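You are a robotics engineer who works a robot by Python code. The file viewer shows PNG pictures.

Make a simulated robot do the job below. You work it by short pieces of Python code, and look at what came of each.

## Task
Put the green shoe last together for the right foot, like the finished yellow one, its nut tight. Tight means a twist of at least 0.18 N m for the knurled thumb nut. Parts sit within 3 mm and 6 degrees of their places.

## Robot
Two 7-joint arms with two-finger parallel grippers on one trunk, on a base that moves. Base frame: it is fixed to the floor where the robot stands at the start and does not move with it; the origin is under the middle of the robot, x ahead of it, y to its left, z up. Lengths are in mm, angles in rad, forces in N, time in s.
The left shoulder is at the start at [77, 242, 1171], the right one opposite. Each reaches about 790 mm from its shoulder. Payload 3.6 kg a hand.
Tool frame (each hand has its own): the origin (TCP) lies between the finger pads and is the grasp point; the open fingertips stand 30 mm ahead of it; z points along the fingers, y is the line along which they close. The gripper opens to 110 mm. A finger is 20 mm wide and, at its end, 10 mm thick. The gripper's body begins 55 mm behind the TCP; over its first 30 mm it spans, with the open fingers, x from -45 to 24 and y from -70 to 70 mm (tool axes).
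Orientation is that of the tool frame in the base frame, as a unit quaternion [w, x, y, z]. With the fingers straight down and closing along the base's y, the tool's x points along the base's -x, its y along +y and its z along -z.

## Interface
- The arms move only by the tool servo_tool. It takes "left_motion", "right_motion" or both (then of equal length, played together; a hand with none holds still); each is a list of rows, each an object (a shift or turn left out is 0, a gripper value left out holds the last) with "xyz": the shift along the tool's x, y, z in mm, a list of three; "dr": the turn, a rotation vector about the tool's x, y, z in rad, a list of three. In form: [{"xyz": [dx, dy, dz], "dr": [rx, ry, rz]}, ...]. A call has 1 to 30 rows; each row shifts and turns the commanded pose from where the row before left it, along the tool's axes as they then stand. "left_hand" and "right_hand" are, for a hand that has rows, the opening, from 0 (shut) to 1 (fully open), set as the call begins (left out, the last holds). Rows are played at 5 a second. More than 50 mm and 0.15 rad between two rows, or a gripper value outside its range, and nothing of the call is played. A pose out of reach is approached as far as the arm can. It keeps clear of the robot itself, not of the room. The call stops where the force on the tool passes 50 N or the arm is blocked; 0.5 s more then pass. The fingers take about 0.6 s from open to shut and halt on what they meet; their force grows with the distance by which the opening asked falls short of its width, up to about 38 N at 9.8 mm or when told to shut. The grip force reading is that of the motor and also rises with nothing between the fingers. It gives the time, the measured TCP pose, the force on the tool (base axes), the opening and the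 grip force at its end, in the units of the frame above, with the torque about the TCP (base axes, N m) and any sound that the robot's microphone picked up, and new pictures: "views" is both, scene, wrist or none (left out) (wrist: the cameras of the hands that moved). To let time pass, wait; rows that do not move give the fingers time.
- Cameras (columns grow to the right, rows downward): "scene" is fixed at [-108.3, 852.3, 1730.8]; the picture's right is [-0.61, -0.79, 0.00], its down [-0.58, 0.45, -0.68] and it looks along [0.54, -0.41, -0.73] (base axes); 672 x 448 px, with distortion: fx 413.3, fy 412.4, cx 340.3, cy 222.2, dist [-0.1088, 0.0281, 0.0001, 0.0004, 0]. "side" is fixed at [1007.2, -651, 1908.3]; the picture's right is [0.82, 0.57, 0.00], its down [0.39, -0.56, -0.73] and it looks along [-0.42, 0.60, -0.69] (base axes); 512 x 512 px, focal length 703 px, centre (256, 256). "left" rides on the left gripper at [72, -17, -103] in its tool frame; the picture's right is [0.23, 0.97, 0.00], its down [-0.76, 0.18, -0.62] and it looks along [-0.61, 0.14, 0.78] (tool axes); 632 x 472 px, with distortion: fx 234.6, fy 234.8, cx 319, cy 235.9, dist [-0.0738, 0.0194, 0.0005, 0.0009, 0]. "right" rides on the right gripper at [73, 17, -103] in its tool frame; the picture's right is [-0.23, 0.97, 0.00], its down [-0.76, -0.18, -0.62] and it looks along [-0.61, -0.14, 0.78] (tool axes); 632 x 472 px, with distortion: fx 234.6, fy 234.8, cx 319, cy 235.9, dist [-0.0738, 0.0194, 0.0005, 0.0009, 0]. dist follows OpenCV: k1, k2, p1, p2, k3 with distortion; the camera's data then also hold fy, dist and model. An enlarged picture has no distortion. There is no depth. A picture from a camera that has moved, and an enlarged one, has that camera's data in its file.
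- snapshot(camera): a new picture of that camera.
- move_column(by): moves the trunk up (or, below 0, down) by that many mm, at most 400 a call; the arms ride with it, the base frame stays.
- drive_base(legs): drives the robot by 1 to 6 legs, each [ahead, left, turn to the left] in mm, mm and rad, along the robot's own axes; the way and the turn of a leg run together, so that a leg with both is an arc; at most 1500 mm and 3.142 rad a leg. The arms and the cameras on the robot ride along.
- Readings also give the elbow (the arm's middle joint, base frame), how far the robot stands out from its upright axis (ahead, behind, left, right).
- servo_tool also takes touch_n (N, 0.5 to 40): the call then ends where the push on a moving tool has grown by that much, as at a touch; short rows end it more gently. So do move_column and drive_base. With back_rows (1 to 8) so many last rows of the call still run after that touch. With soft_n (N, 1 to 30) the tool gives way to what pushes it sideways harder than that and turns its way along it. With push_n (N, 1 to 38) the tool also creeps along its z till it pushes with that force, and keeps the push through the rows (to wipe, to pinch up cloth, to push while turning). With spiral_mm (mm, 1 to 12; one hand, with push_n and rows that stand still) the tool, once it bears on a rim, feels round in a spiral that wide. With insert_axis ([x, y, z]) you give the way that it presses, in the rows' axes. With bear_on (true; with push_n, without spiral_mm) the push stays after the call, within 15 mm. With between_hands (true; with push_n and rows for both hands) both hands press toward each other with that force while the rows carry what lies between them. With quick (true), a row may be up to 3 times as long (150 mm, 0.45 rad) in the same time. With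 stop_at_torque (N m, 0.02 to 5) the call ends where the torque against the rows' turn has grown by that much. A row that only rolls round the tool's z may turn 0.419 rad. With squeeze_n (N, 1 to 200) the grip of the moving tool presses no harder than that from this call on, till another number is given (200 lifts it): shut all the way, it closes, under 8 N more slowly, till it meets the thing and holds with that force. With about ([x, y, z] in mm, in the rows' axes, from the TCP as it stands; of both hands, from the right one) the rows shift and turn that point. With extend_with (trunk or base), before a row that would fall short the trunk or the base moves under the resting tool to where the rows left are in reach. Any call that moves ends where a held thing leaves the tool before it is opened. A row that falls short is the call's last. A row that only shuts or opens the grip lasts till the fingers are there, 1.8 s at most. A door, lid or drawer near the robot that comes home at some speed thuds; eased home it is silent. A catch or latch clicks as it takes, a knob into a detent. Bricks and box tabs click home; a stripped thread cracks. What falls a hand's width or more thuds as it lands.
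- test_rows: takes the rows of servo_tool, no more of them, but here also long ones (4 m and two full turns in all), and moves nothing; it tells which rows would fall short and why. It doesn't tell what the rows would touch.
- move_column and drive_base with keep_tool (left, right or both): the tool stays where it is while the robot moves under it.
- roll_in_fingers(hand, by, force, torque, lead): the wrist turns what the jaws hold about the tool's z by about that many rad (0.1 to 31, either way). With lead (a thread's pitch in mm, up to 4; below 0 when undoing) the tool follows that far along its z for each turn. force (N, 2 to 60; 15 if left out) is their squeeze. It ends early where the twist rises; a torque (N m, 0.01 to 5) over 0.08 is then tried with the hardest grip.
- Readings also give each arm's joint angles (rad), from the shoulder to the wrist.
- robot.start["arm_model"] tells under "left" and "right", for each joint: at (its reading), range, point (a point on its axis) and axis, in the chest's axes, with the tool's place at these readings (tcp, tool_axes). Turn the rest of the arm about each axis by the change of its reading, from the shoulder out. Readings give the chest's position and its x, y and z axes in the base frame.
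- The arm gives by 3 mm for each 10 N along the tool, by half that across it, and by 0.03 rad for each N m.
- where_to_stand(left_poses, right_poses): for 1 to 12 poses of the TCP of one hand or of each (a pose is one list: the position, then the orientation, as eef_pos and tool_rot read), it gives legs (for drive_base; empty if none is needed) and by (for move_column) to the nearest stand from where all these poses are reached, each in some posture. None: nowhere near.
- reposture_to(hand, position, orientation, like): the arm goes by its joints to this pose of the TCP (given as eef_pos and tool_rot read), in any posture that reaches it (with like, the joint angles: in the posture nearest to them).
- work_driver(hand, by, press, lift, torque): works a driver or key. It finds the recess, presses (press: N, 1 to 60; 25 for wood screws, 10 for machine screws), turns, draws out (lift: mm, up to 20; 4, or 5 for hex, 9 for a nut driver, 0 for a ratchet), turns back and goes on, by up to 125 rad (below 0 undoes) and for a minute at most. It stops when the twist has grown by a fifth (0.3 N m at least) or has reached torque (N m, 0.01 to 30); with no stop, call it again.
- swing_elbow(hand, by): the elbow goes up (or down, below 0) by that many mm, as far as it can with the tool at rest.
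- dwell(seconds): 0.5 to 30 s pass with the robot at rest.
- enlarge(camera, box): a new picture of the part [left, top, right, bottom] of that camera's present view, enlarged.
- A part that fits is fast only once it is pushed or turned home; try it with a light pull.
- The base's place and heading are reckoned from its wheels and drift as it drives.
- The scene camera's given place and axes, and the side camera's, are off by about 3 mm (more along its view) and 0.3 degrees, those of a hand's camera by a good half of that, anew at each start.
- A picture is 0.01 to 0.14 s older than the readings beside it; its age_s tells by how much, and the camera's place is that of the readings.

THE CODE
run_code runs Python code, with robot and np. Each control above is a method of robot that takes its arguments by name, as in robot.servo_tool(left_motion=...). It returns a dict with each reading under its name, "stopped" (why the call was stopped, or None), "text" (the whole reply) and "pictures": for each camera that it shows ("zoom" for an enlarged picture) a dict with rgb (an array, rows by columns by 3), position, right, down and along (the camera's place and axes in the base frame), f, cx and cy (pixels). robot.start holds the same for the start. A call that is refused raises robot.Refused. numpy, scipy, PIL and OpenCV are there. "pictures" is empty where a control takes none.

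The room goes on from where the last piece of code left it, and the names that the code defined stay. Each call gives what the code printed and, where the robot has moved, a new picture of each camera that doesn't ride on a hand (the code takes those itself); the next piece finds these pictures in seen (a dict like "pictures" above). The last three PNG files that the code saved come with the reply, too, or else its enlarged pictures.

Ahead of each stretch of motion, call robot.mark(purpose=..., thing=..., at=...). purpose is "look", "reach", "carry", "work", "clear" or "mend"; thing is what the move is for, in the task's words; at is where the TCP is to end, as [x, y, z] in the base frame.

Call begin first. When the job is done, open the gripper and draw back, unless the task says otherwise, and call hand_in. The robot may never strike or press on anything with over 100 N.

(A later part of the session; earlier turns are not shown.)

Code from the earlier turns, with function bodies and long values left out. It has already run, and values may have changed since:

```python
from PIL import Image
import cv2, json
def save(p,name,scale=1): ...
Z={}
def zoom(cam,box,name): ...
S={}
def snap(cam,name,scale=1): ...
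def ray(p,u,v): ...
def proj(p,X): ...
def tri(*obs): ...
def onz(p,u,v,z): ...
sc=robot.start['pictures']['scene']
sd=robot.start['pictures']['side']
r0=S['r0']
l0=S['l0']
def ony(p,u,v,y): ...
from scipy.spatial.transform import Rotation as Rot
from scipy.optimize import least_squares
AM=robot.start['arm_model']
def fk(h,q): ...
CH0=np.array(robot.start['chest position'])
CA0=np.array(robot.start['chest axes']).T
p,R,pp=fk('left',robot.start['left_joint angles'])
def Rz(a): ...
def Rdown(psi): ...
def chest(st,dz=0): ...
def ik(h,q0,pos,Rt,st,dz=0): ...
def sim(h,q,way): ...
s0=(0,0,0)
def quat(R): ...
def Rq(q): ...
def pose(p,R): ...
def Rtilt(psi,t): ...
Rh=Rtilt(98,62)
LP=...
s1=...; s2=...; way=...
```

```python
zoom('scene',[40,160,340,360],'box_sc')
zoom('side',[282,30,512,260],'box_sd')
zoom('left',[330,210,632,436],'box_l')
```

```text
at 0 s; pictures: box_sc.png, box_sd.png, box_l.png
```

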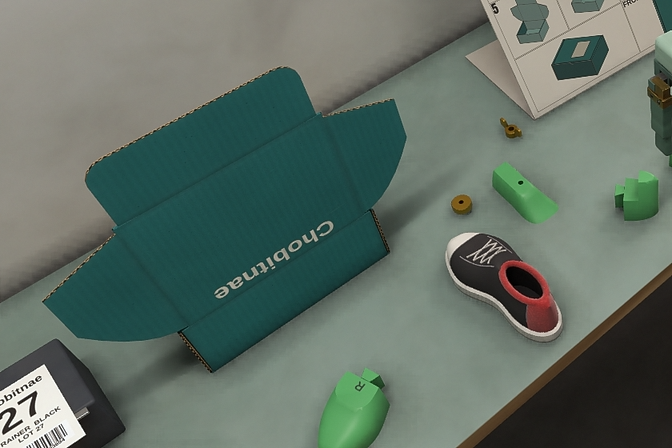

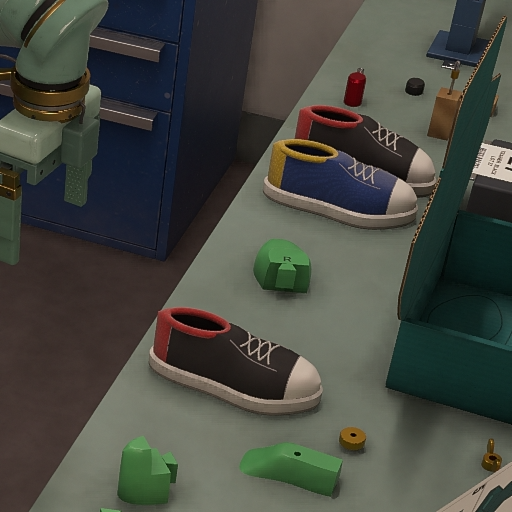

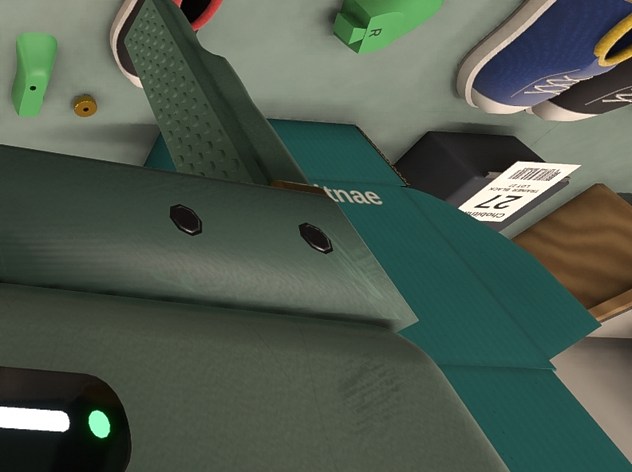

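```python
a=Z['box_sc'];b=Z['box_sd'];c=Z['box_l']
print('box corner bot -y',tri((a,389,253),(b,387,383)))
print('box corner top -y',tri((a,372,208),(b,404,321)))
print('box corner bot +y',tri((a,212,373),(c,358,125)))
print('box corner top +y',tri((a,178,332),(c,406,187)))
print('flap +y tip',tri((a,42,301),(c,600,323)))
print('lid +y top',tri((a,113,231),(c,553,365)))
A=tri((a,178,332),(c,406,187))[0];B=tri((a,372,208),(b,404,321))[0];C=tri((a,113,231),(c,553,365))[0]
n=np.cross(B-A,C-A)
def onpl(p,u,v,A,n):
    o,d=ray(p,u,v);return (o+d*((A-o)@n)/(d@n)).round(1)
for q in [(393,99),(407,136),(398,172),(322,114),(297,70),(283,66)]:
    X=onpl(a,*q,A,n);print(q,X,proj(b,X).round(0))
print('shoe',[onz(b,*q,810) for q in [(150,355),(200,392),(270,411),(315,402),(322,385)]], tri((a,525,280),(b,198,322)))
print('sign top', onz(sc,236,123,1050),onz(sc,343,76,1050))
```

```text
box corner bot -y (array([636.2, 747.7, 806.8]), [1.2, 1.2])
box corner top -y (array([639. , 745.1, 895.6]), [0.5, 0.5])
box corner bot +y (array([601.7, 983.6, 808.1]), [0.4, 0.4])
box corner top +y (array([607.3, 985. , 895.6]), [1.1, 1.1])
flap +y tip (array([ 594.6, 1053.3, 1037.2]), [0.5, 0.5])
lid +y top (array([ 605.7,  973.8, 1070.7]), [0.6, 0.6])
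(393, 99) [ 645.4  677.7 1037.2] [[412. 241.]]
(407, 136) [646.8 675.5 972.5] [[399. 297.]]
(398, 172) [644.4 700.  925.9] [[397. 321.]]
(322, 114) [ 634.5  756.2 1070.2] [[439. 174.]]
(297, 70) [ 632.5  762.1 1138.7] [[455. 109.]]
(283, 66) [ 630.8  772.8 1151.3] [[460.  93.]]
shoe [array([396.9, 638.6, 810. ]), array([474.7, 612.2, 810. ]), array([552.7, 626.8, 810. ]), array([586.4, 668.9, 810. ]), array([580.1, 700.5, 810. ])] (array([447.4, 644.5, 874.6]), [0.4, 0.4])
sign top [ 896.4  470.4 1050. ] [ 929.7   47.  1050. ]
at 0 s; pictures: none, as the robot has not moved
```

```python
from scipy import ndimage as ndi
def gmask(p,th=1.32):
    im=p['rgb'].astype(float)+2;return (im[...,1]/im[...,0]>th)&(im[...,1]/im[...,2]>th)
def hull(ps,O,ang,xr,yr=(-40,40),zr=(0,40)):
    xs=np.arange(*xr,1.);ys=np.arange(*yr,.5);zs=np.arange(*zr,1.)
    G=np.stack(np.meshgrid(xs,ys,zs,indexing='ij'),-1);W=G.reshape(-1,3)@Rz(np.radians(ang)).T+O
    ok=np.ones(len(W),bool)
    for p in ps:
        m=ndi.binary_fill_holes(gmask(p));uv=proj(p,W).round().astype(int);ins=(uv[:,0]>=0)&(uv[:,0]<m.shape[1])&(uv[:,1]>=0)&(uv[:,1]<m.shape[0])
        v=np.zeros(len(W),bool);v[ins]=m[uv[ins,1],uv[ins,0]];ok&=v
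    ok=ok.reshape(G.shape[:3])
    print('com',G[ok].mean(0).round(1),ok.sum()*.5/1000)
    for i in range(0,len(xs),5):
        j,k=np.nonzero(ok[i])
        if len(j): print(xs[i],'y',ys[j.min()],ys[j.max()],'z at',zs[k[j==j.min()]].mean().round(),zs[k[j==j.max()]].mean().round(),'ztop',zs[k.max()])
hull([Z['toe_side'],Z['toe_scene'],Z['toe_l']],np.array([462.6,845.9,803.2]),115.8,(0,100))
hull([Z['heel_side'],Z['heel_scene'],Z['heel_l']],np.array([511.5,457.6,801.6]),230,(1,60),zr=(0,69))
hull([Z['top_side'],Z['top_scene'],Z['top_l']],np.array([615.8,557,802]),190,(-45,65),zr=(0,29))
```

```text
com [34.8  3.1 17.5] 165.301
0.0 y -28.5 22.5 z at 6.0 14.0 ztop 39.0
5.0 y -29.0 32.0 z at 4.0 25.0 ztop 39.0
10.0 y -29.5 37.5 z at 4.0 30.0 ztop 39.0
15.0 y -30.0 37.0 z at 4.0 26.0 ztop 39.0
20.0 y -30.5 36.5 z at 2.0 21.0 ztop 39.0
25.0 y -31.0 36.5 z at 2.0 11.0 ztop 39.0
30.0 y -31.5 36.0 z at 0.0 14.0 ztop 39.0
35.0 y -31.5 35.5 z at 3.0 8.0 ztop 39.0
40.0 y -32.5 35.0 z at 4.0 7.0 ztop 39.0
45.0 y -32.5 34.5 z at 7.0 6.0 ztop 39.0
50.0 y -33.0 34.0 z at 4.0 5.0 ztop 39.0
55.0 y -32.0 33.5 z at 0.0 4.0 ztop 37.0
60.0 y -28.5 32.5 z at 0.0 6.0 ztop 33.0
65.0 y -24.5 31.0 z at 0.0 8.0 ztop 30.0
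70.0 y -20.5 29.0 z at 0.0 10.0 ztop 27.0
75.0 y -15.5 25.0 z at 0.0 10.0 ztop 24.0
80.0 y -9.0 21.0 z at 0.0 4.0 ztop 20.0
85.0 y 0.0 17.0 z at 1.0 2.0 ztop 15.0
com [21.5 -0.8 28.9] 111.866
1.0 y -20.5 25.0 z at 3.0 32.0 ztop 51.0
6.0 y -24.0 33.5 z at 15.0 15.0 ztop 52.0
11.0 y -27.5 34.5 z at 26.0 13.0 ztop 60.0
16.0 y -31.0 32.5 z at 42.0 12.0 ztop 60.0
21.0 y -33.5 30.0 z at 44.0 11.0 ztop 68.0
26.0 y -32.5 27.0 z at 42.0 9.0 ztop 68.0
31.0 y -31.0 23.0 z at 38.0 6.0 ztop 68.0
36.0 y -25.0 18.0 z at 29.0 5.0 ztop 68.0
41.0 y -14.5 12.0 z at 15.0 12.0 ztop 68.0
com [ 2.1 -1.2 11.8] 84.7935
-45.0 y 16.0 16.0 z at 14.0 14.0 ztop 14.0
-40.0 y -20.0 19.5 z at 1.0 4.0 ztop 28.0
-35.0 y -20.0 20.0 z at 0.0 4.0 ztop 28.0
-30.0 y -20.5 20.0 z at 0.0 4.0 ztop 28.0
-25.0 y -21.0 20.0 z at 0.0 2.0 ztop 28.0
-20.0 y -21.5 19.5 z at 0.0 3.0 ztop 28.0
-15.0 y -21.5 19.0 z at 0.0 3.0 ztop 28.0
-10.0 y -22.0 18.5 z at 0.0 4.0 ztop 28.0
-5.0 y -22.0 18.5 z at 1.0 4.0 ztop 28.0
0.0 y -22.5 18.0 z at 1.0 4.0 ztop 28.0
5.0 y -23.0 18.0 z at 0.0 4.0 ztop 28.0
10.0 y -23.5 18.0 z at 0.0 4.0 ztop 28.0
15.0 y -23.5 18.5 z at 0.0 3.0 ztop 28.0
20.0 y -23.5 19.0 z at 0.0 2.0 ztop 28.0
25.0 y -24.0 19.5 z at 0.0 1.0 ztop 28.0
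30.0 y -24.5 19.5 z at 0.0 1.0 ztop 28.0
35.0 y -24.5 20.0 z at 0.0 0.0 ztop 28.0
40.0 y -23.5 20.5 z at 1.0 0.0 ztop 27.0
45.0 y -22.0 20.5 z at 1.0 0.0 ztop 25.0
50.0 y -19.5 18.5 z at 1.0 1.0 ztop 22.0
55.0 y -10.0 14.5 z at 2.0 6.0 ztop 8.0
at 0 s; pictures: none, as the robot has not moved
```

```python
from scipy.interpolate import PchipInterpolator
ST={'r':robot.start}
def upd(r,show=True):
    ST['r']={**ST['r'],**r}
    if show:
        print('stopped:',r.get('stopped'),'t',r.get('time_s'))
        for h in (['left','right'] if show=='both' else ['left'] if show is True else [show]):
            R=Rq(r[h+'_tool_rot'])
            print(h,r[h+'_eef_pos'],'psi %.2f'%np.degrees(np.arctan2(R[1,0],R[0,0])),'z',R[:,2].round(4),'F',r[h+'_wrist_force'],'T',r[h+'_ft_torque'],'open',r[h+'_opening'],'grip',r[h+'_grip_force'],'q',r[h+'_joint angles'],'elb',r[h+'_elbow'])
        ex=[k for k in r if k not in robot.start]
        if ex: print({k:r[k] for k in ex})
    return r
def cur(h): return np.array(ST['r'][h+'_eef_pos'],float),Rq(ST['r'][h+'_tool_rot'])
def plan(h,wps,step=42,astep=.135,n=None,start=None,ease=True):
    p0,R0=start or cur(h);Ps=[p0]+[np.array(w[0],float) for w in wps];Rs=[R0]+[w[1] for w in wps]
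    rv=[Rot.from_matrix(a.T@b).as_rotvec() for a,b in zip(Rs[:-1],Rs[1:])]
    L=[max(np.linalg.norm(b-a)/step,np.linalg.norm(v)/astep,1e-3) for a,b,v in zip(Ps[:-1],Ps[1:],rv)]
    s=np.r_[0,np.cumsum(L)];f=PchipInterpolator(s,np.array(Ps))
    N=n or max(1,int(np.ceil(s[-1]))+(1 if ease else 0))
    while True:
        w=np.ones(N)
        if ease and N>=3: w[0]=.6;w[-1]=.45
        us=np.cumsum(w)/w.sum()*s[-1];rows=[];p,R=p0,R0
        for u in us:
            i=min(np.searchsorted(s,u-1e-9)-1,len(L)-1);Rn=Rs[i]@Rot.from_rotvec(rv[i]*(u-s[i])/L[i]).as_matrix();pn=f(u)
            rows.append({'xyz':(R.T@(pn-p)).tolist(),'dr':Rot.from_matrix(R.T@Rn).as_rotvec().tolist()});p,R=pn,Rn
        if all(np.linalg.norm(r['xyz'])<49.5 and np.linalg.norm(r['dr'])<.149 for r in rows): return rows
        assert n is None,'too few rows'
        N+=1
def go(h,wps,grip=None,step=42,astep=.135,show=True,**kw):
    rows=plan(h,wps,step,astep);assert len(rows)<=30,len(rows)
    a={h+'_motion':rows}
    if grip is not None:a[h+'_hand']=grip/110
    return upd(robot.servo_tool(**a,**kw),h if show else False)
robot.mark(purpose='reach',thing='green toe part R',at=[446.5,877,836])
upd(robot.drive_base(legs=[[80,225,0]]),'both');print(ST['r']['robot x, y, heading'])
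rows=plan('left',[((446,800,1020),Rdown(245)),((446.5,877,895),Rdown(295.8))])
print(len(rows),robot.test_rows(left_motion=rows)['text'])
```

```text
stopped: None t 2.1
left [446.4, 665.8, 1102.6] psi -179.89 z [ 0.    -0.002 -1.   ] F [0.9, -0.1, -0.2] T [-0.03, -0.01, 0.04] open 110.0 grip 0.0 q [1.312, 1.471, -0.707, 2.016, 2.836, -2.642, 1.663] elb [209.8, 779.2, 1173.8]
right [426.7, 265.7, 1066.3] psi -179.89 z [ 0.  0. -1.] F [-0.1, 0.0, -0.4] T [-0.02, -0.02, 0.03] open 109.8 grip 0.0 q [2.161, 0.122, -1.686, 1.906, 2.459, -1.655, 2.22] elb [443.5, -20.5, 1297.5]
[79.0, 230.9, -0.001]
16 every row is in reach
at 2 s; pictures: scene, side
```

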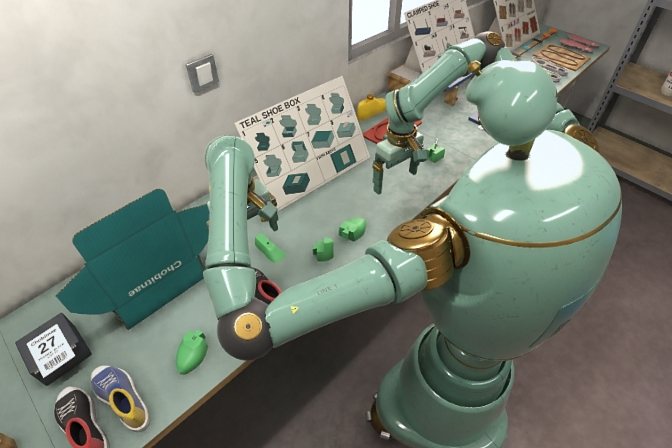

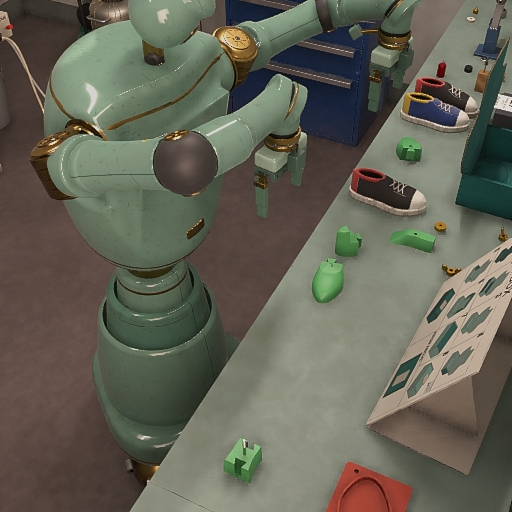

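```python
def zoomat(cam,X,name,marg=1.25,minw=None):
    p=robot.snapshot(camera=cam)['pictures'][cam];S[name]=p
    Hh,W=p['rgb'].shape[:2];uv=proj(p,X);c=(uv.min(0)+uv.max(0))/2;s=(uv.max(0)-uv.min(0))*marg
    w=min(max(s[0],s[1]*W/Hh,minw or W/8),W);h=w*Hh/W
    l=np.clip(c[0]-w/2,0,W-w);t=np.clip(c[1]-h/2,0,Hh-h)
    z=zoom(cam,[int(l),int(t),int(l+w),int(t+h)],name)
    for h_ in('left','right'): z[h_+'_tcp']=cur(h_)
    return z
def boxpts(c,r,zr): return [[c[0]+a*r,c[1]+b*r,z] for a in(-1,1) for b in(-1,1) for z in zr]
zoomat('left',boxpts((455,865),45,(803,843)),'toe_l1',1.0)
go('left',[((446,800,1020),Rdown(245)),((446.5,877,895),Rdown(295.8))],grip=90)
zoomat('left',boxpts((455,865),45,(803,843)),'toe_l2',1.0)
save(S['toe_l2'],'a.png',1.5)
```

```text
stopped: None t 5.7
left [446.0, 876.0, 895.6] psi -64.11 z [-0.0034  0.0021 -1.    ] F [-0.3, -0.2, 0.2] T [-0.04, -0.02, -0.01] open 89.8 grip 0.0 q [0.899, 1.574, -1.026, 1.351, 2.082, -1.538, 2.243] elb [182.5, 782.2, 1163.9]
{"left joints allow a turn about the tool's z of": [5.236, -0.698]}
at 6 s; pictures: scene, side, toe_l1.png, toe_l2.png, a.png
```

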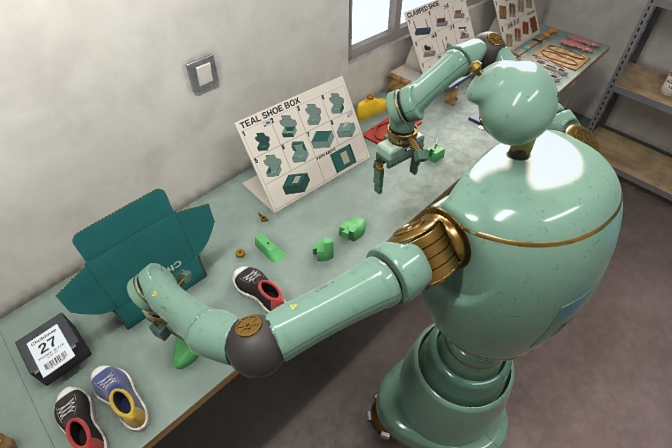

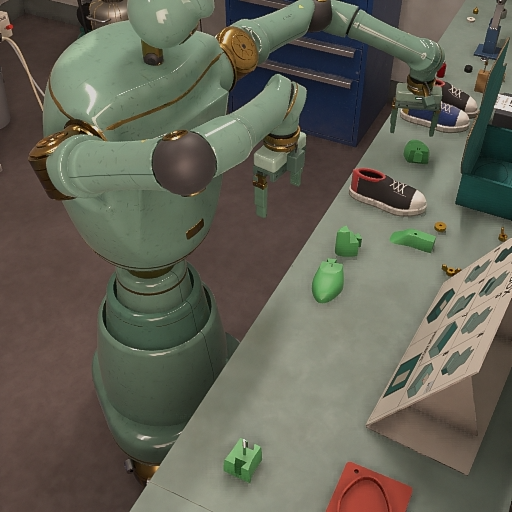

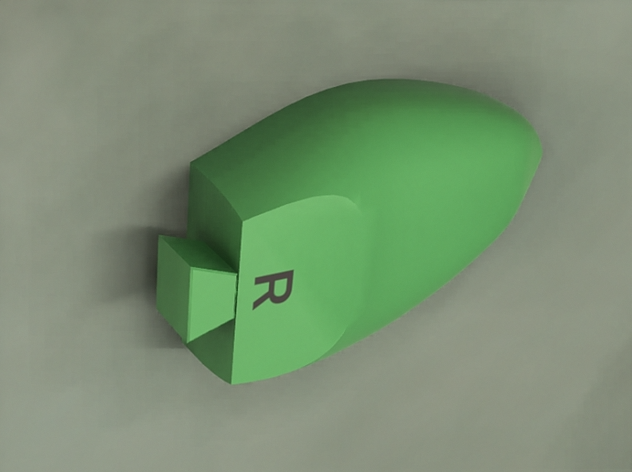

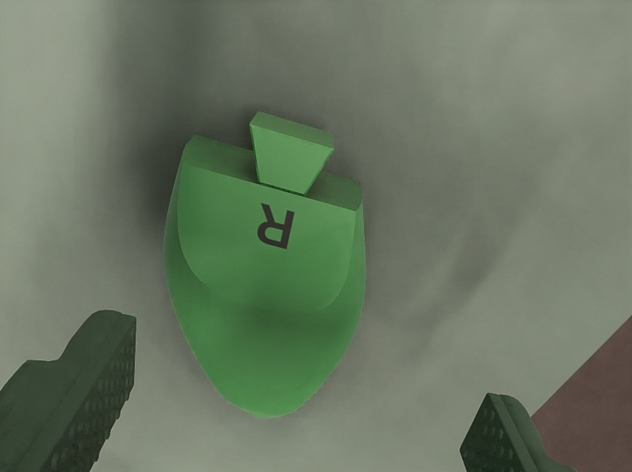

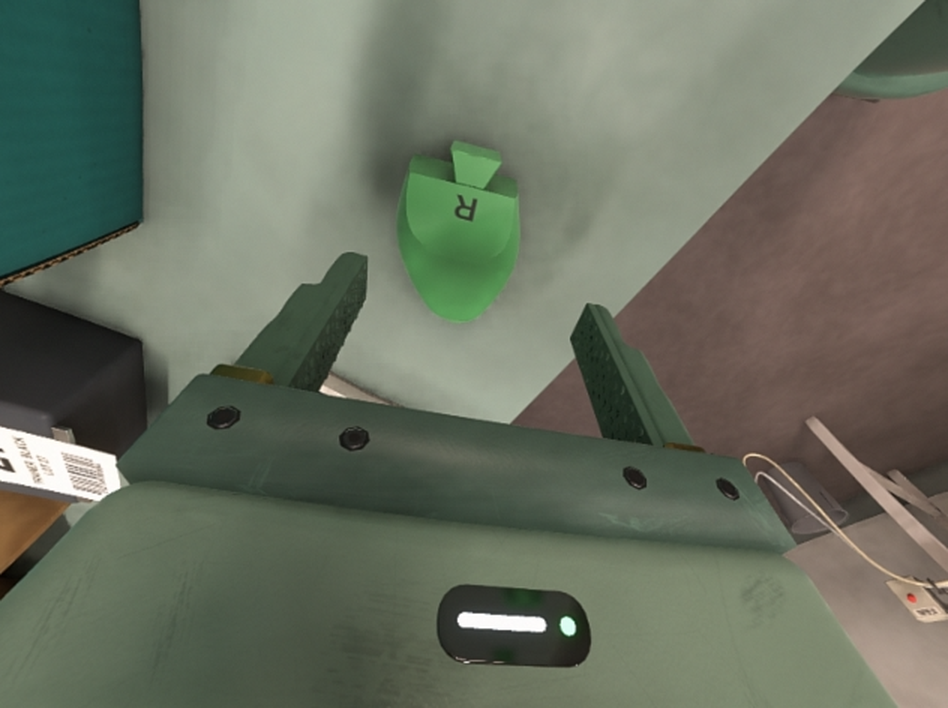

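```python
print(ST['r']['text'])
zoom('side',[385,122,445,182],'toe_side2')
zoom('side',[360,60,480,180],'a')
c=Z['toe_l2'];c1=Z['toe_l1']
for k,(u,v) in {'topA':((357,211),(242,221)),'topB':((181,164),(232,383)),'tailA':((334,149),(192,267)),'tailB':((250,124),(189,343))}.items(): print(k,onz(c,*u,842.5),onz(c1,*v,842.5))
```

```text
time_s: 5.7
left_eef_pos: [446.0, 876.0, 895.6]
left_tool_rot: [0.0, 0.848, -0.531, -0.002]
left_wrist_force: [-0.3, -0.2, 0.2]
left_ft_torque: [-0.04, -0.02, -0.01]
left_opening: 89.8
left_grip_force: 0.0
left_joint angles: [0.899, 1.574, -1.026, 1.351, 2.082, -1.538, 2.243]
left_elbow: [182.5, 782.2, 1163.9]
right_eef_pos: [425.5, 262.9, 1066.2]
right_tool_rot: [0.0, -0.001, 1.0, 0.0]
right_wrist_force: [0.6, 0.0, -0.8]
right_ft_torque: [0.04, 0.0, -0.01]
right_opening: 109.8
right_grip_force: 0.0
right_joint angles: [2.162, 0.122, -1.684, 1.906, 2.459, -1.655, 2.22]
right_elbow: [441.8, -23.0, 1299.4]
left joints allow a turn about the tool's z of: [5.236, -0.698]
trunk travel left (down, up): [-288.0, 475.0]
robot x, y, heading: [78.9, 230.4, -0.001]
stands out: [440.0, 309.0, 698.0, 311.0]
chest position: [136.9, 228.7, 1174.5]
chest axes: [[0.9873, 0.0016, -0.159], [-0.0017, 1.0, -0.0002], [0.159, 0.0005, 0.9873]]
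topA [461.1 839.6 842.5] [446.1 837.5 842.5]
topB [502.  858.9 842.5] [486.  857.2 842.5]
tailA [474.8 832.7 842.5] [459.6 830.9 842.5]
tailB [493.6 841.3 842.5] [478.4 840.2 842.5]
at 6 s; pictures: toe_side2.png, a.png
```

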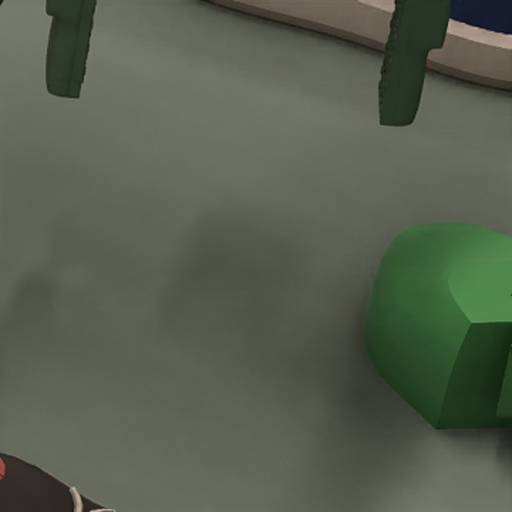

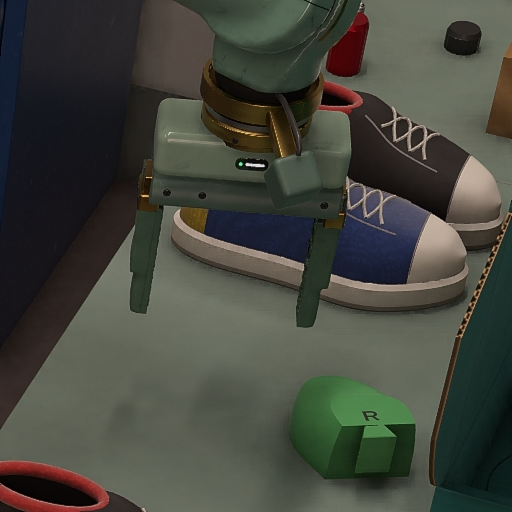

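```python
zoom('side',[412,130,472,190],'toe_side3')
zoomat('left',boxpts((525,875),50,(803,843)),'toe_l3',1.1)
zoom('scene',[125,280,245,360],'toe_scene3')
print(robot.snapshot(camera='side')['text'])
```

```text
taken
at 6 s; pictures: toe_side3.png, toe_l3.png, toe_scene3.png
```

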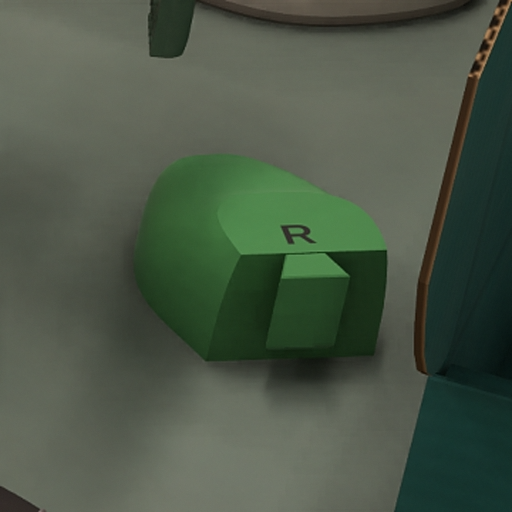

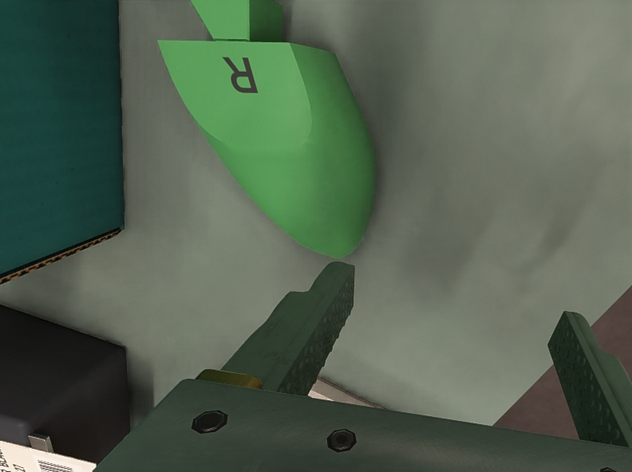

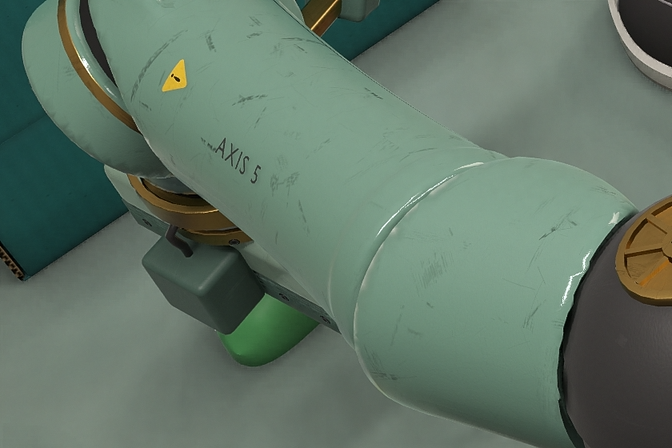

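```python
a=Z['toe_side3'];c=Z['toe_l3']
for k,(s,u) in {'topA':((241,255),(290,43)),'topB':((387,250),(158,40))}.items(): print(k,tri((a,*s),(c,*u)),onz(a,*s,843),onz(c,*u,843))
print('botA',tri((a,206,360),(c,335,54)))
print('check still',onz(Z['toe_side2'],472,323,843))
def wrist(h,q=None):
    r=ST['r'];q=r[h+'_joint angles'] if q is None else q;m=AM[h];c=np.array(r['chest position']);A=np.array(r['chest axes']).T;R=np.eye(3);ax=[]
    for i in range(7):
        a=np.array(m['axis'][i]);ax.append(A@R@a);R=R@Rot.from_rotvec(a*(q[i]-m['at'][i])).as_matrix()
    return c+A@fk(h,q)[2][5],ax[4],ax[5],ax[6]
w=wrist('left');print([x.round(2) for x in w])
def circ(c,n,r,N=40):
    n=np.array(n,float);n/=np.linalg.norm(n);u=np.cross(n,[.3,.5,.81]);u/=np.linalg.norm(u);v=np.cross(n,u);t=np.linspace(0,2*np.pi,N)
    return np.array(c)+r*(np.outer(np.cos(t),u)+np.outer(np.sin(t),v))
def draw(p,lines,name,sc=1.5,col=(255,0,0)):
    im=cv2.resize(p['rgb'],None,fx=sc,fy=sc,interpolation=cv2.INTER_CUBIC)
    for L in lines:
        uv=(proj(p,L)+.5)*sc-.5;cv2.polylines(im,[(uv*16).round().astype(np.int32)],False,col,1,cv2.LINE_AA,4)
    Image.fromarray(im).save(name)
Ls=[np.array([w[0]-100*w[2],w[0]+100*w[2]]),np.array([w[0],cur('left')[0]])]+[circ(w[0]+[0,0,dz],[0,0,1],r) for dz,r in[(0,80),(-70,45)]]
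draw(zoom('side',[350,0,500,150],'w_sd'),Ls,'w_sd.png')
draw(zoom('scene',[90,230,270,350],'w_sc'),Ls,'w_sc.png')
```

```text
topA (array([546.8, 843.2, 842.4]), [0.5, 0.5]) [546.7 841.8 843. ] [547.1 843.4 843. ]
topB (array([582. , 870.6, 842.7]), [0.6, 0.6]) [581.9 869.4 843. ] [582.3 870.9 843. ]
botA (array([543.7, 841. , 803.1]), [0.5, 0.5])
check still [546.8 842.  843. ]
[array([ 445.66,  874.71, 1086.82]), array([-0.94, -0.22,  0.27]), array([-0.19, -0.85,  0.5 ]), array([ 0.  , -0.01,  1.  ])]
at 6 s; pictures: w_sd.png, w_sc.png
```

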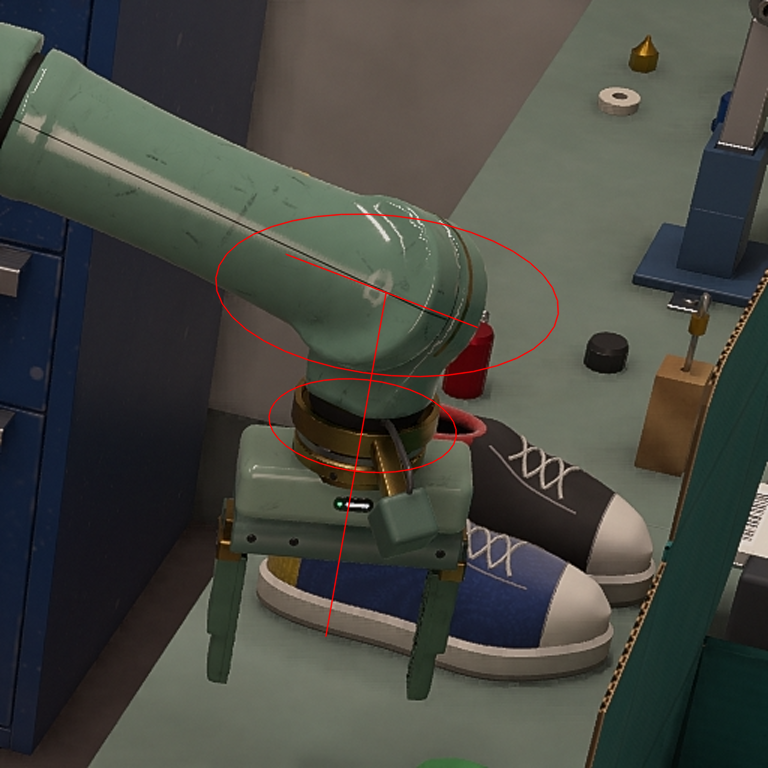

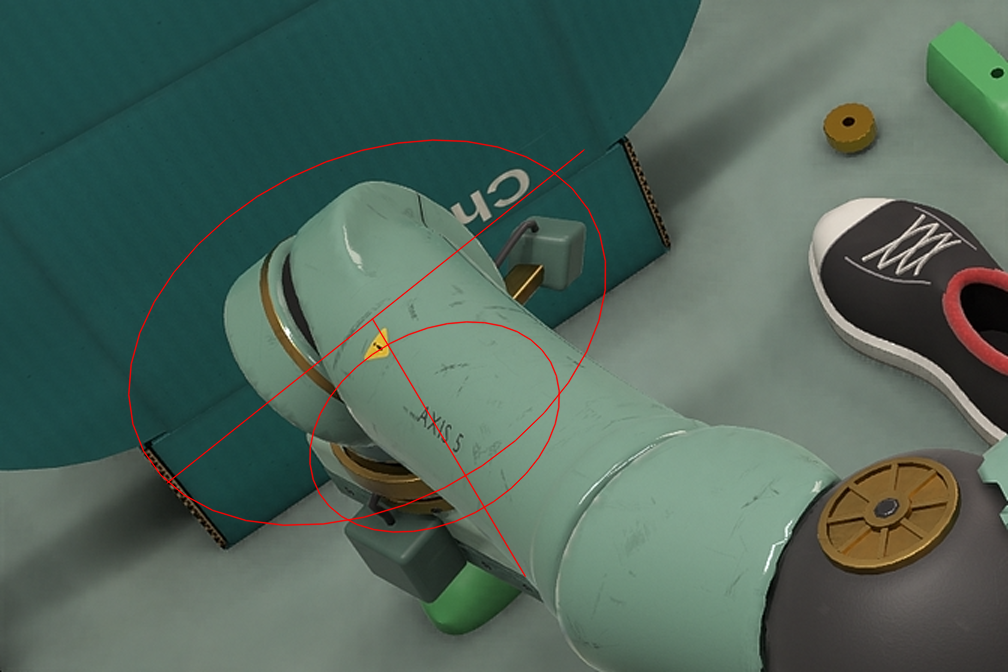

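```python
p,R=cur('left');cam=Z['toe_l3']
def cube(c,A,h):
    V=np.array([[a,b,d] for a in(-1,1) for b in(-1,1) for d in(-1,1)])*h;V=V@A.T+c
    return V,[V[[i,j]] for i in range(8) for j in range(i) if bin(i^j).count('1')==1]
A=np.stack([cam['right'],cam['down'],cam['along']],1)
V,Ls=cube(cam['position']-12*cam['along'],A,np.array([13,13,12]))
print(((V-p)@R).round(0))
draw(zoomat('side',V,'a',2.5),Ls,'a.png',1);draw(zoomat('scene',V,'b',2.5),Ls,'b.png',1)
CAMV=(V-p)@R
n=np.array([.991,.131,0])
for g,psi in [((539.9,882.2,836),307.9),((535,880.5,836),305)]:
    W=CAMV@Rdown(psi).T+g;print(((np.array([638,745,0])-W)@n).min())
```

```text
[[  95.  -35. -115.]
 [  81.  -31.  -96.]
 [  75.  -30. -131.]
 [  61.  -27. -112.]
 [ 101.   -9. -115.]
 [  86.   -6.  -96.]
 [  81.   -5. -131.]
 [  67.   -1. -112.]]
1.1559644256841761
9.599965719579762
at 6 s; pictures: a.png, b.png
```

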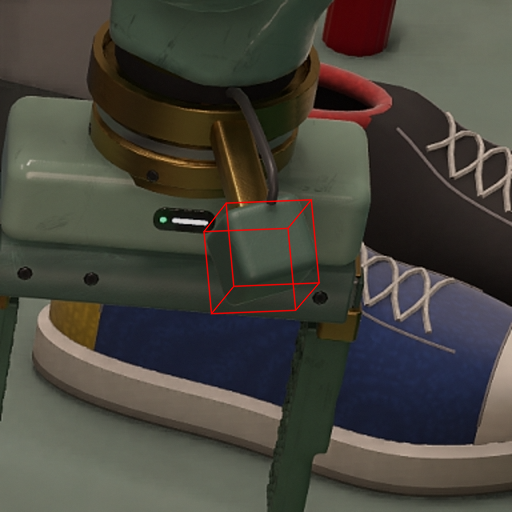

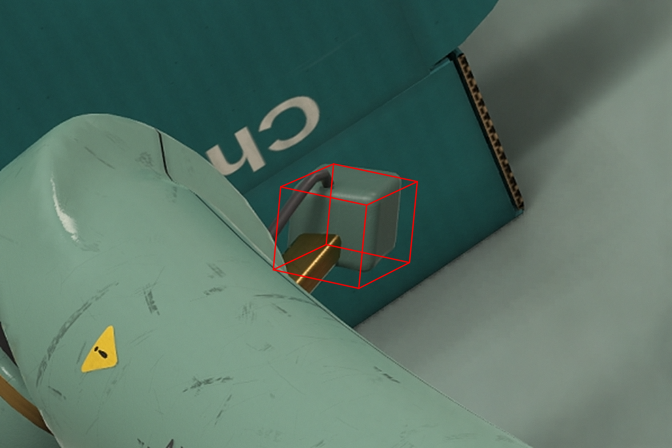

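```python
robot.mark(purpose='reach',thing='green toe part R',at=[535,880.5,836])
go('left',[((520,880,889),Rdown(303.5)),((535,880.5,878),Rdown(305)),((535,880.5,860),Rdown(305))],step=26)
c=zoomat('left',boxpts((545,875),45,(803,843)),'toe_l4',1.0)
save(S['toe_l4'],'a.png',1.5)
zoom('side',[392,60,512,180],'b')
```

```text
stopped: None t 8.4
left [536.5, 881.8, 860.0] psi -55.03 z [ 4.5e-03 -1.0e-04 -1.0e+00] F [-0.2, 0.0, -0.6] T [0.05, 0.02, 0.02] open 89.8 grip 0.0 q [1.126, 1.173, -1.03, 0.84, 1.93, -1.679, 2.304] elb [282.6, 747.5, 1102.1]
{"left joints allow a turn about the tool's z of": [5.236, -0.698]}
at 8 s; pictures: scene, side, toe_l4.png, a.png, b.png
```

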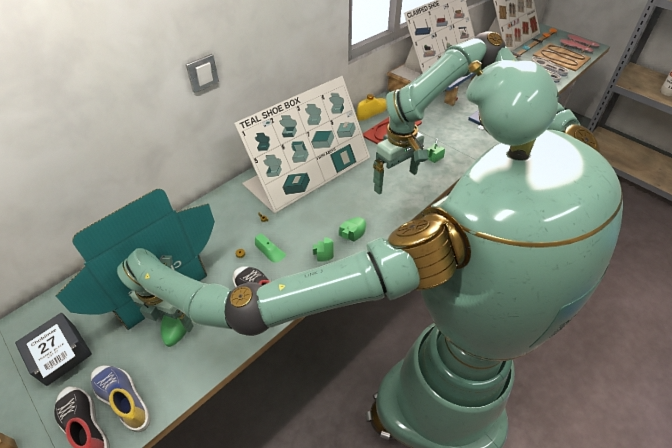

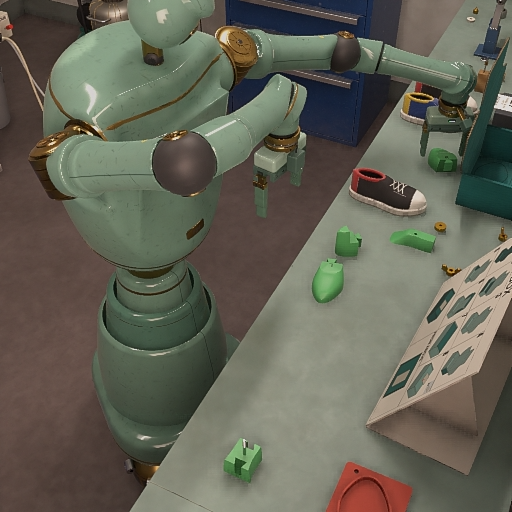

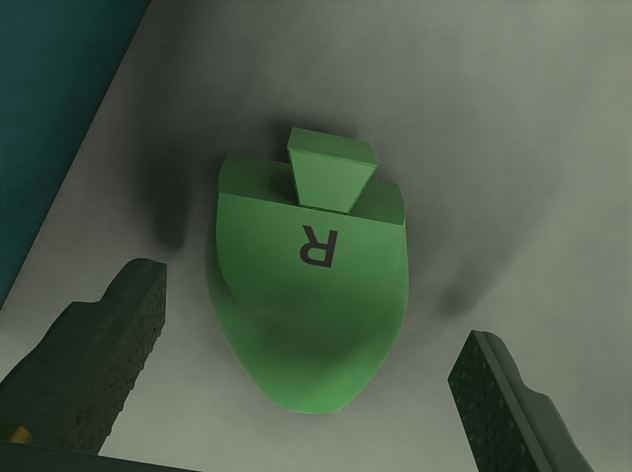

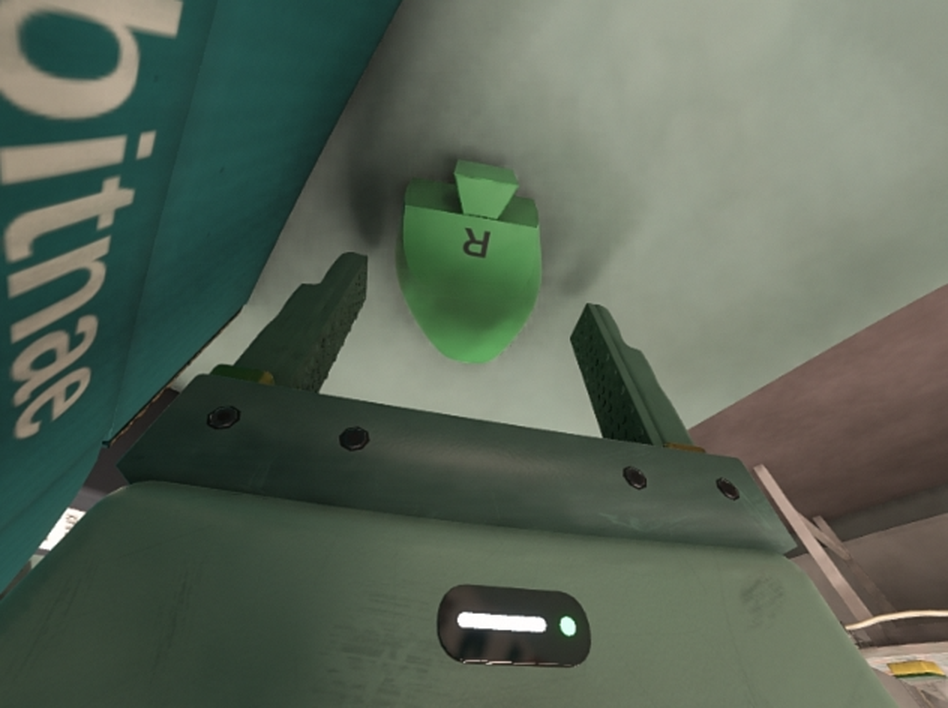

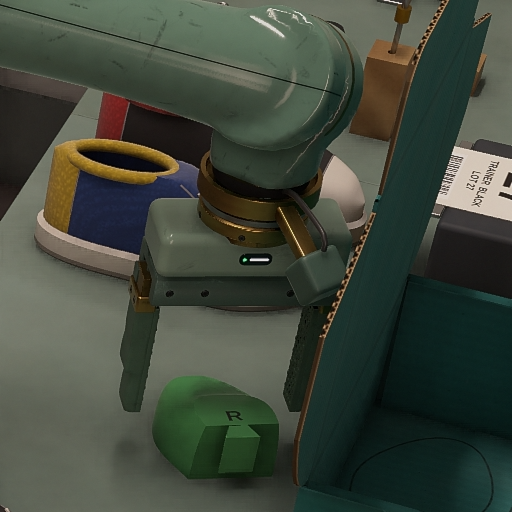

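```python
c=Z['toe_l4'];c3=Z['toe_l3']
print(tri((c,405,226),(c3,290,43)),tri((c,218,192),(c3,158,40)),tri((c,399,186),(c3,335,54)))
def hold(h,grip,n=1,**kw):
    return upd(robot.servo_tool(**{h+'_motion':[{'xyz':[0,0,0]}]*n,h+'_hand':grip/110},**kw),h)
go('left',[((535.5,881,836),Rdown(305))],step=14,grip=84)
hold('left',0,2)
c=zoomat('left',boxpts((545,875),40,(803,843)),'toe_l5',1.0)
zoom('side',[402,110,482,190],'b')
```

```text
(array([547.5, 844.2, 841.7]), [0.6, 0.6]) (array([583.6, 872.5, 841. ]), [0.8, 0.8]) (array([544.4, 842.1, 801.9]), [0.7, 0.7])
stopped: None t 9.5
left [532.6, 879.1, 836.5] psi -55.03 z [ 4.5e-03 -1.0e-04 -1.0e+00] F [1.2, 0.1, 1.0] T [-0.01, 0.01, -0.02] open 83.8 grip 0.0 q [1.082, 1.15, -1.03, 0.812, 1.913, -1.614, 2.267] elb [285.5, 743.6, 1091.6]
{"left joints allow a turn about the tool's z of": [5.236, -0.698]}
stopped: None t 10.5
left [532.9, 879.4, 836.4] psi -55.18 z [ 0.0026 -0.0036 -1.    ] F [-1.3, -0.2, 1.6] T [-0.01, -0.09, -0.05] open 66.3 grip 37.8 q [1.086, 1.143, -1.028, 0.799, 1.913, -1.62, 2.262] elb [288.0, 745.0, 1092.3]
{'left_mean force': [-0.06, -0.23, 1.21], 'right_mean force': [-0.2, -0.03, 0.07], "left joints allow a turn about the tool's z of": [5.236, -0.698]}
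at 11 s; pictures: scene, side, toe_l5.png, b.png
```

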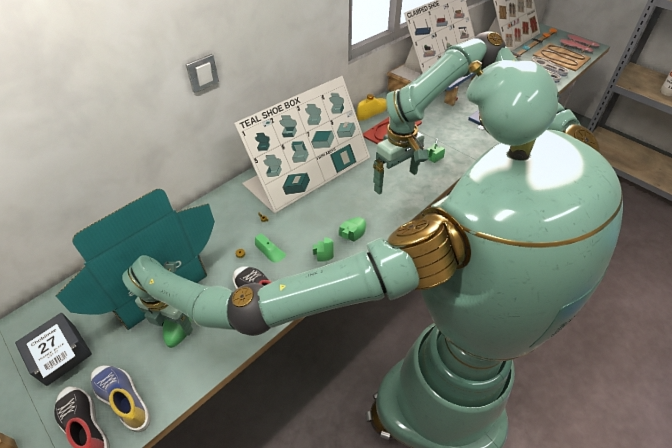

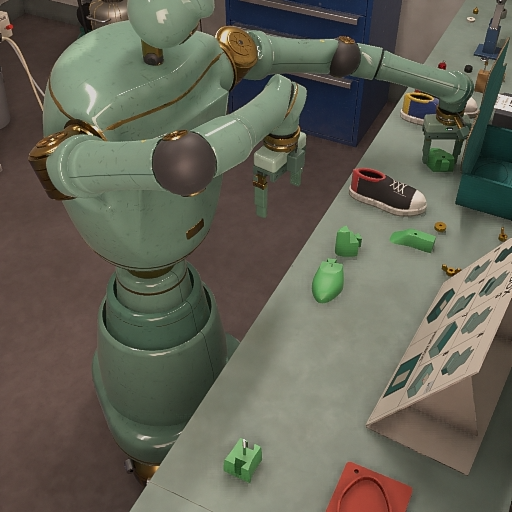

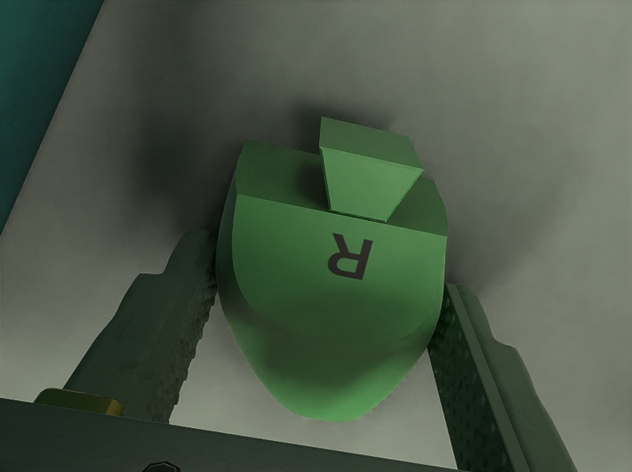

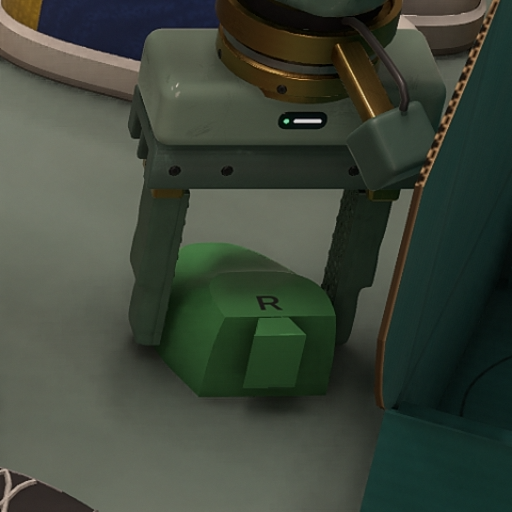

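```python
robot.mark(purpose='carry',thing='green toe part R',at=[635,-195,835])
L=plan('left',[((522,876,868),Rdown(303)),((480,820,965),Rdown(280)),((470,520,975),Rdown(215))],step=38)
Rr=plan('right',[((485,-70,1030),Rtilt(135,20))],n=len(L))
print(len(L),robot.test_rows(left_motion=L,right_motion=Rr)['text'])
t=robot.test_rows(left_motion=L,right_motion=Rr)['text']
if 'every row is in reach' in t:
    upd(robot.servo_tool(left_motion=L,right_motion=Rr),'both')
    def tp(h,X): p,R=cur(h);return np.array(X,float)@R.T+p
    zoomat('left',tp('left',boxpts((12,0),40,(-7,33))),'toe_h1',1.0)
```

```text
14 every row is in reach
stopped: None t 14.5
left [472.3, 521.2, 974.6] psi -144.61 z [-6.3e-03  1.0e-04 -1.0e+00] F [0.0, 0.8, -1.3] T [-0.04, 0.01, -0.02] open 66.3 grip 37.7 q [1.262, 1.15, -1.056, 2.211, 2.236, -2.176, 2.382] elb [296.6, 742.9, 1115.7]
right [485.9, -69.8, 1030.6] psi 134.97 z [-0.2422  0.2389 -0.9404] F [-0.2, 0.6, 0.8] T [0.0, 0.0, 0.0] open 109.8 grip 0.0 q [2.121, 1.155, -1.929, 1.929, 2.658, -1.866, 2.107] elb [299.6, -287.7, 1221.7]
{"left joints allow a turn about the tool's z of": [5.76, -0.698], "right joints allow a turn about the tool's z of": [1.222, -5.76]}
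at 15 s; pictures: scene, side, toe_h1.png
```

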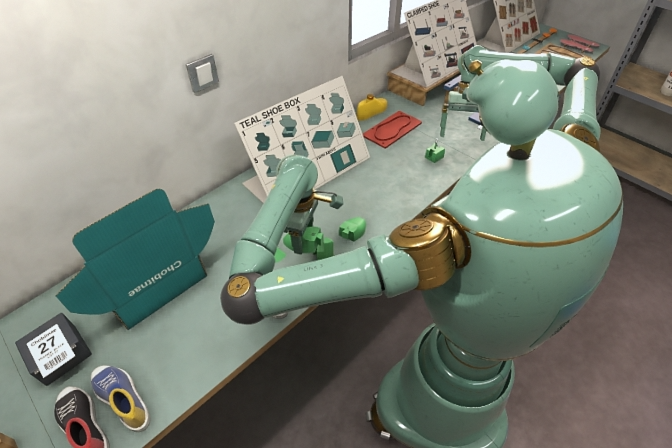

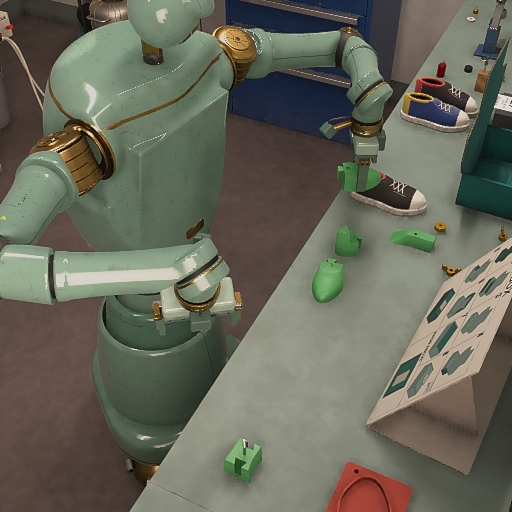

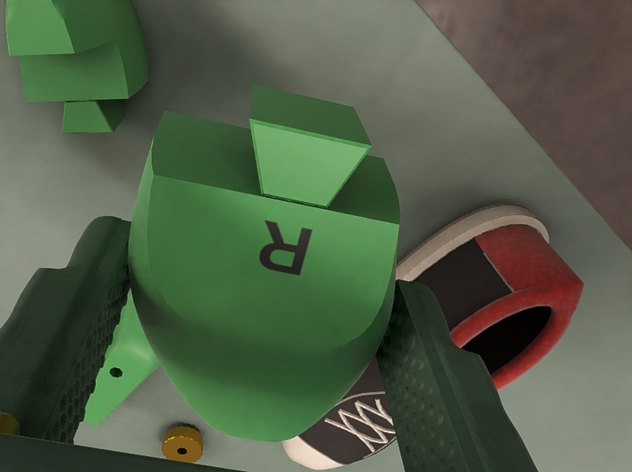

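```python
zoomat('left',boxpts((503,448),28,(801,870)),'heel_l1',1.0)
upd(robot.drive_base(legs=[[122,-201,-0.25]]),'both');print(ST['r']['robot x, y, heading'])
L=plan('left',[((630,-60,955),Rdown(135)),((635,-185,935),Rdown(100)),((635.5,-197,905),Rdown(98.1))])
print(len(L),robot.test_rows(left_motion=L)['text'])
zoomat('left',boxpts((627,-137),32,(800,882)),'mid_l0',1.0)
zoom('side',[214,430,274,490],'mid_side1')
```

```text
stopped: None t 16.9
left [629.7, 201.7, 974.1] psi -159.02 z [-0.0034  0.0075 -1.    ] F [-0.6, 0.5, -2.0] T [-0.02, -0.03, -0.02] open 66.3 grip 37.9 q [1.269, 1.145, -1.065, 2.215, 2.239, -2.185, 2.396] elb [515.0, 462.4, 1116.5]
right [497.3, -371.4, 1030.2] psi 120.62 z [-0.1744  0.2943 -0.9397] F [0.7, 0.5, -0.2] T [0.01, -0.01, -0.01] open 109.8 grip 0.0 q [2.121, 1.155, -1.929, 1.929, 2.658, -1.864, 2.107] elb [261.2, -535.2, 1223.4]
[176.0, 21.8, -0.252]
15 every row is in reach
at 17 s; pictures: scene, side, heel_l1.png, mid_l0.png, mid_side1.png
```

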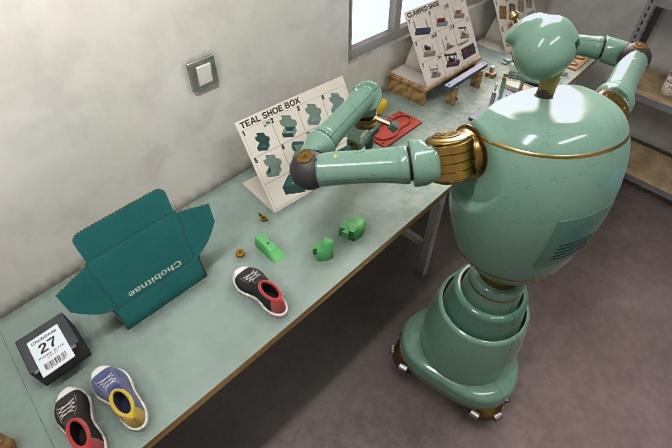

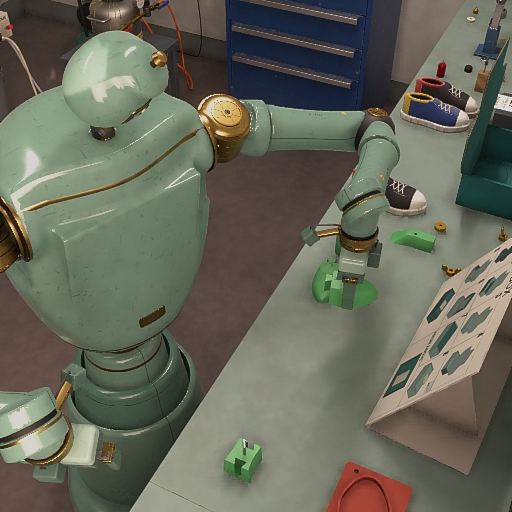

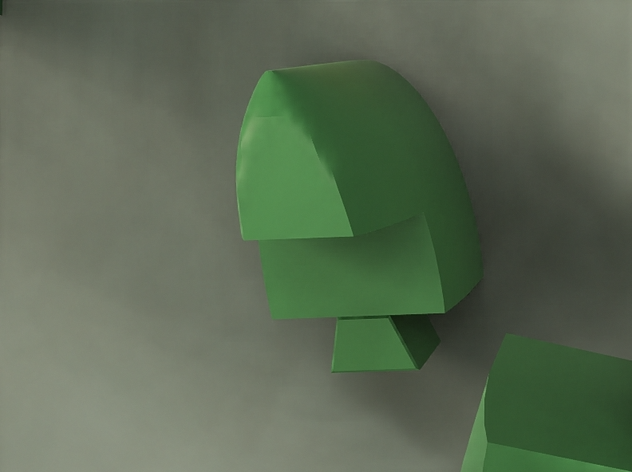

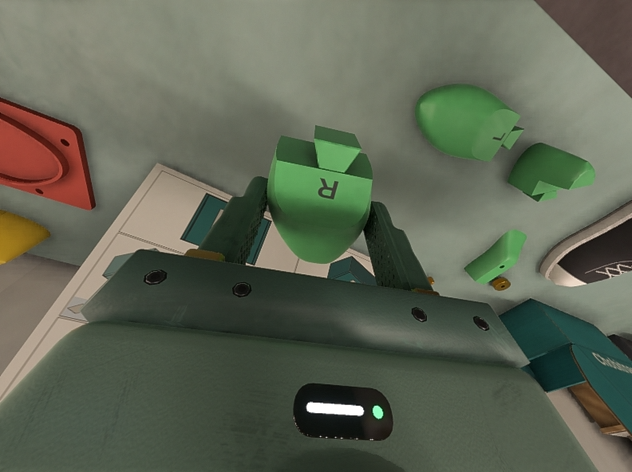

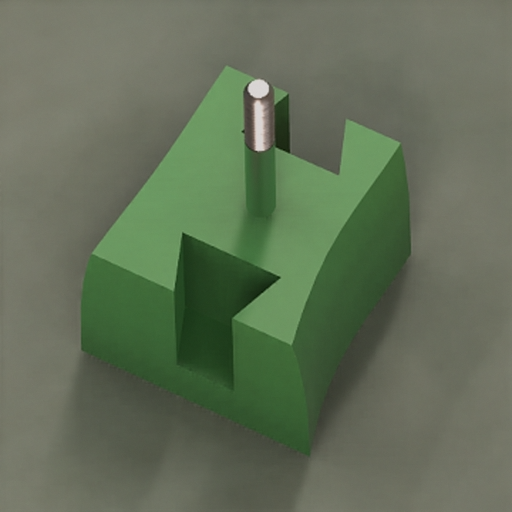

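```python
zoomat('left',boxpts((503,448),28,(801,870)),'heel_l2',1.0)
go('left',[((630,-60,958),Rdown(135)),((635,-190,937),Rdown(100)),((636,-202,897),Rdown(98.1))],step=38)
zoomat('left',np.r_[boxpts((627,-137),30,(800,882)),tp('left',boxpts((35,0),15,(-7,33)))],'mid_l1',1.0)
zoom('side',[205,400,315,510],'b')
```

```text
stopped: None t 20.6
left [635.5, -202.9, 895.2] psi 98.03 z [ 0.0024  0.0058 -1.    ] F [-0.4, 0.1, -1.3] T [-0.01, -0.03, -0.04] open 66.3 grip 37.8 q [1.25, -0.243, -1.096, 1.028, 1.642, -2.222, 0.688] elb [546.5, 69.9, 1047.3]
{"left joints allow a turn about the tool's z of": [3.665, -2.269]}
at 21 s; pictures: scene, side, heel_l2.png, mid_l1.png, b.png
```

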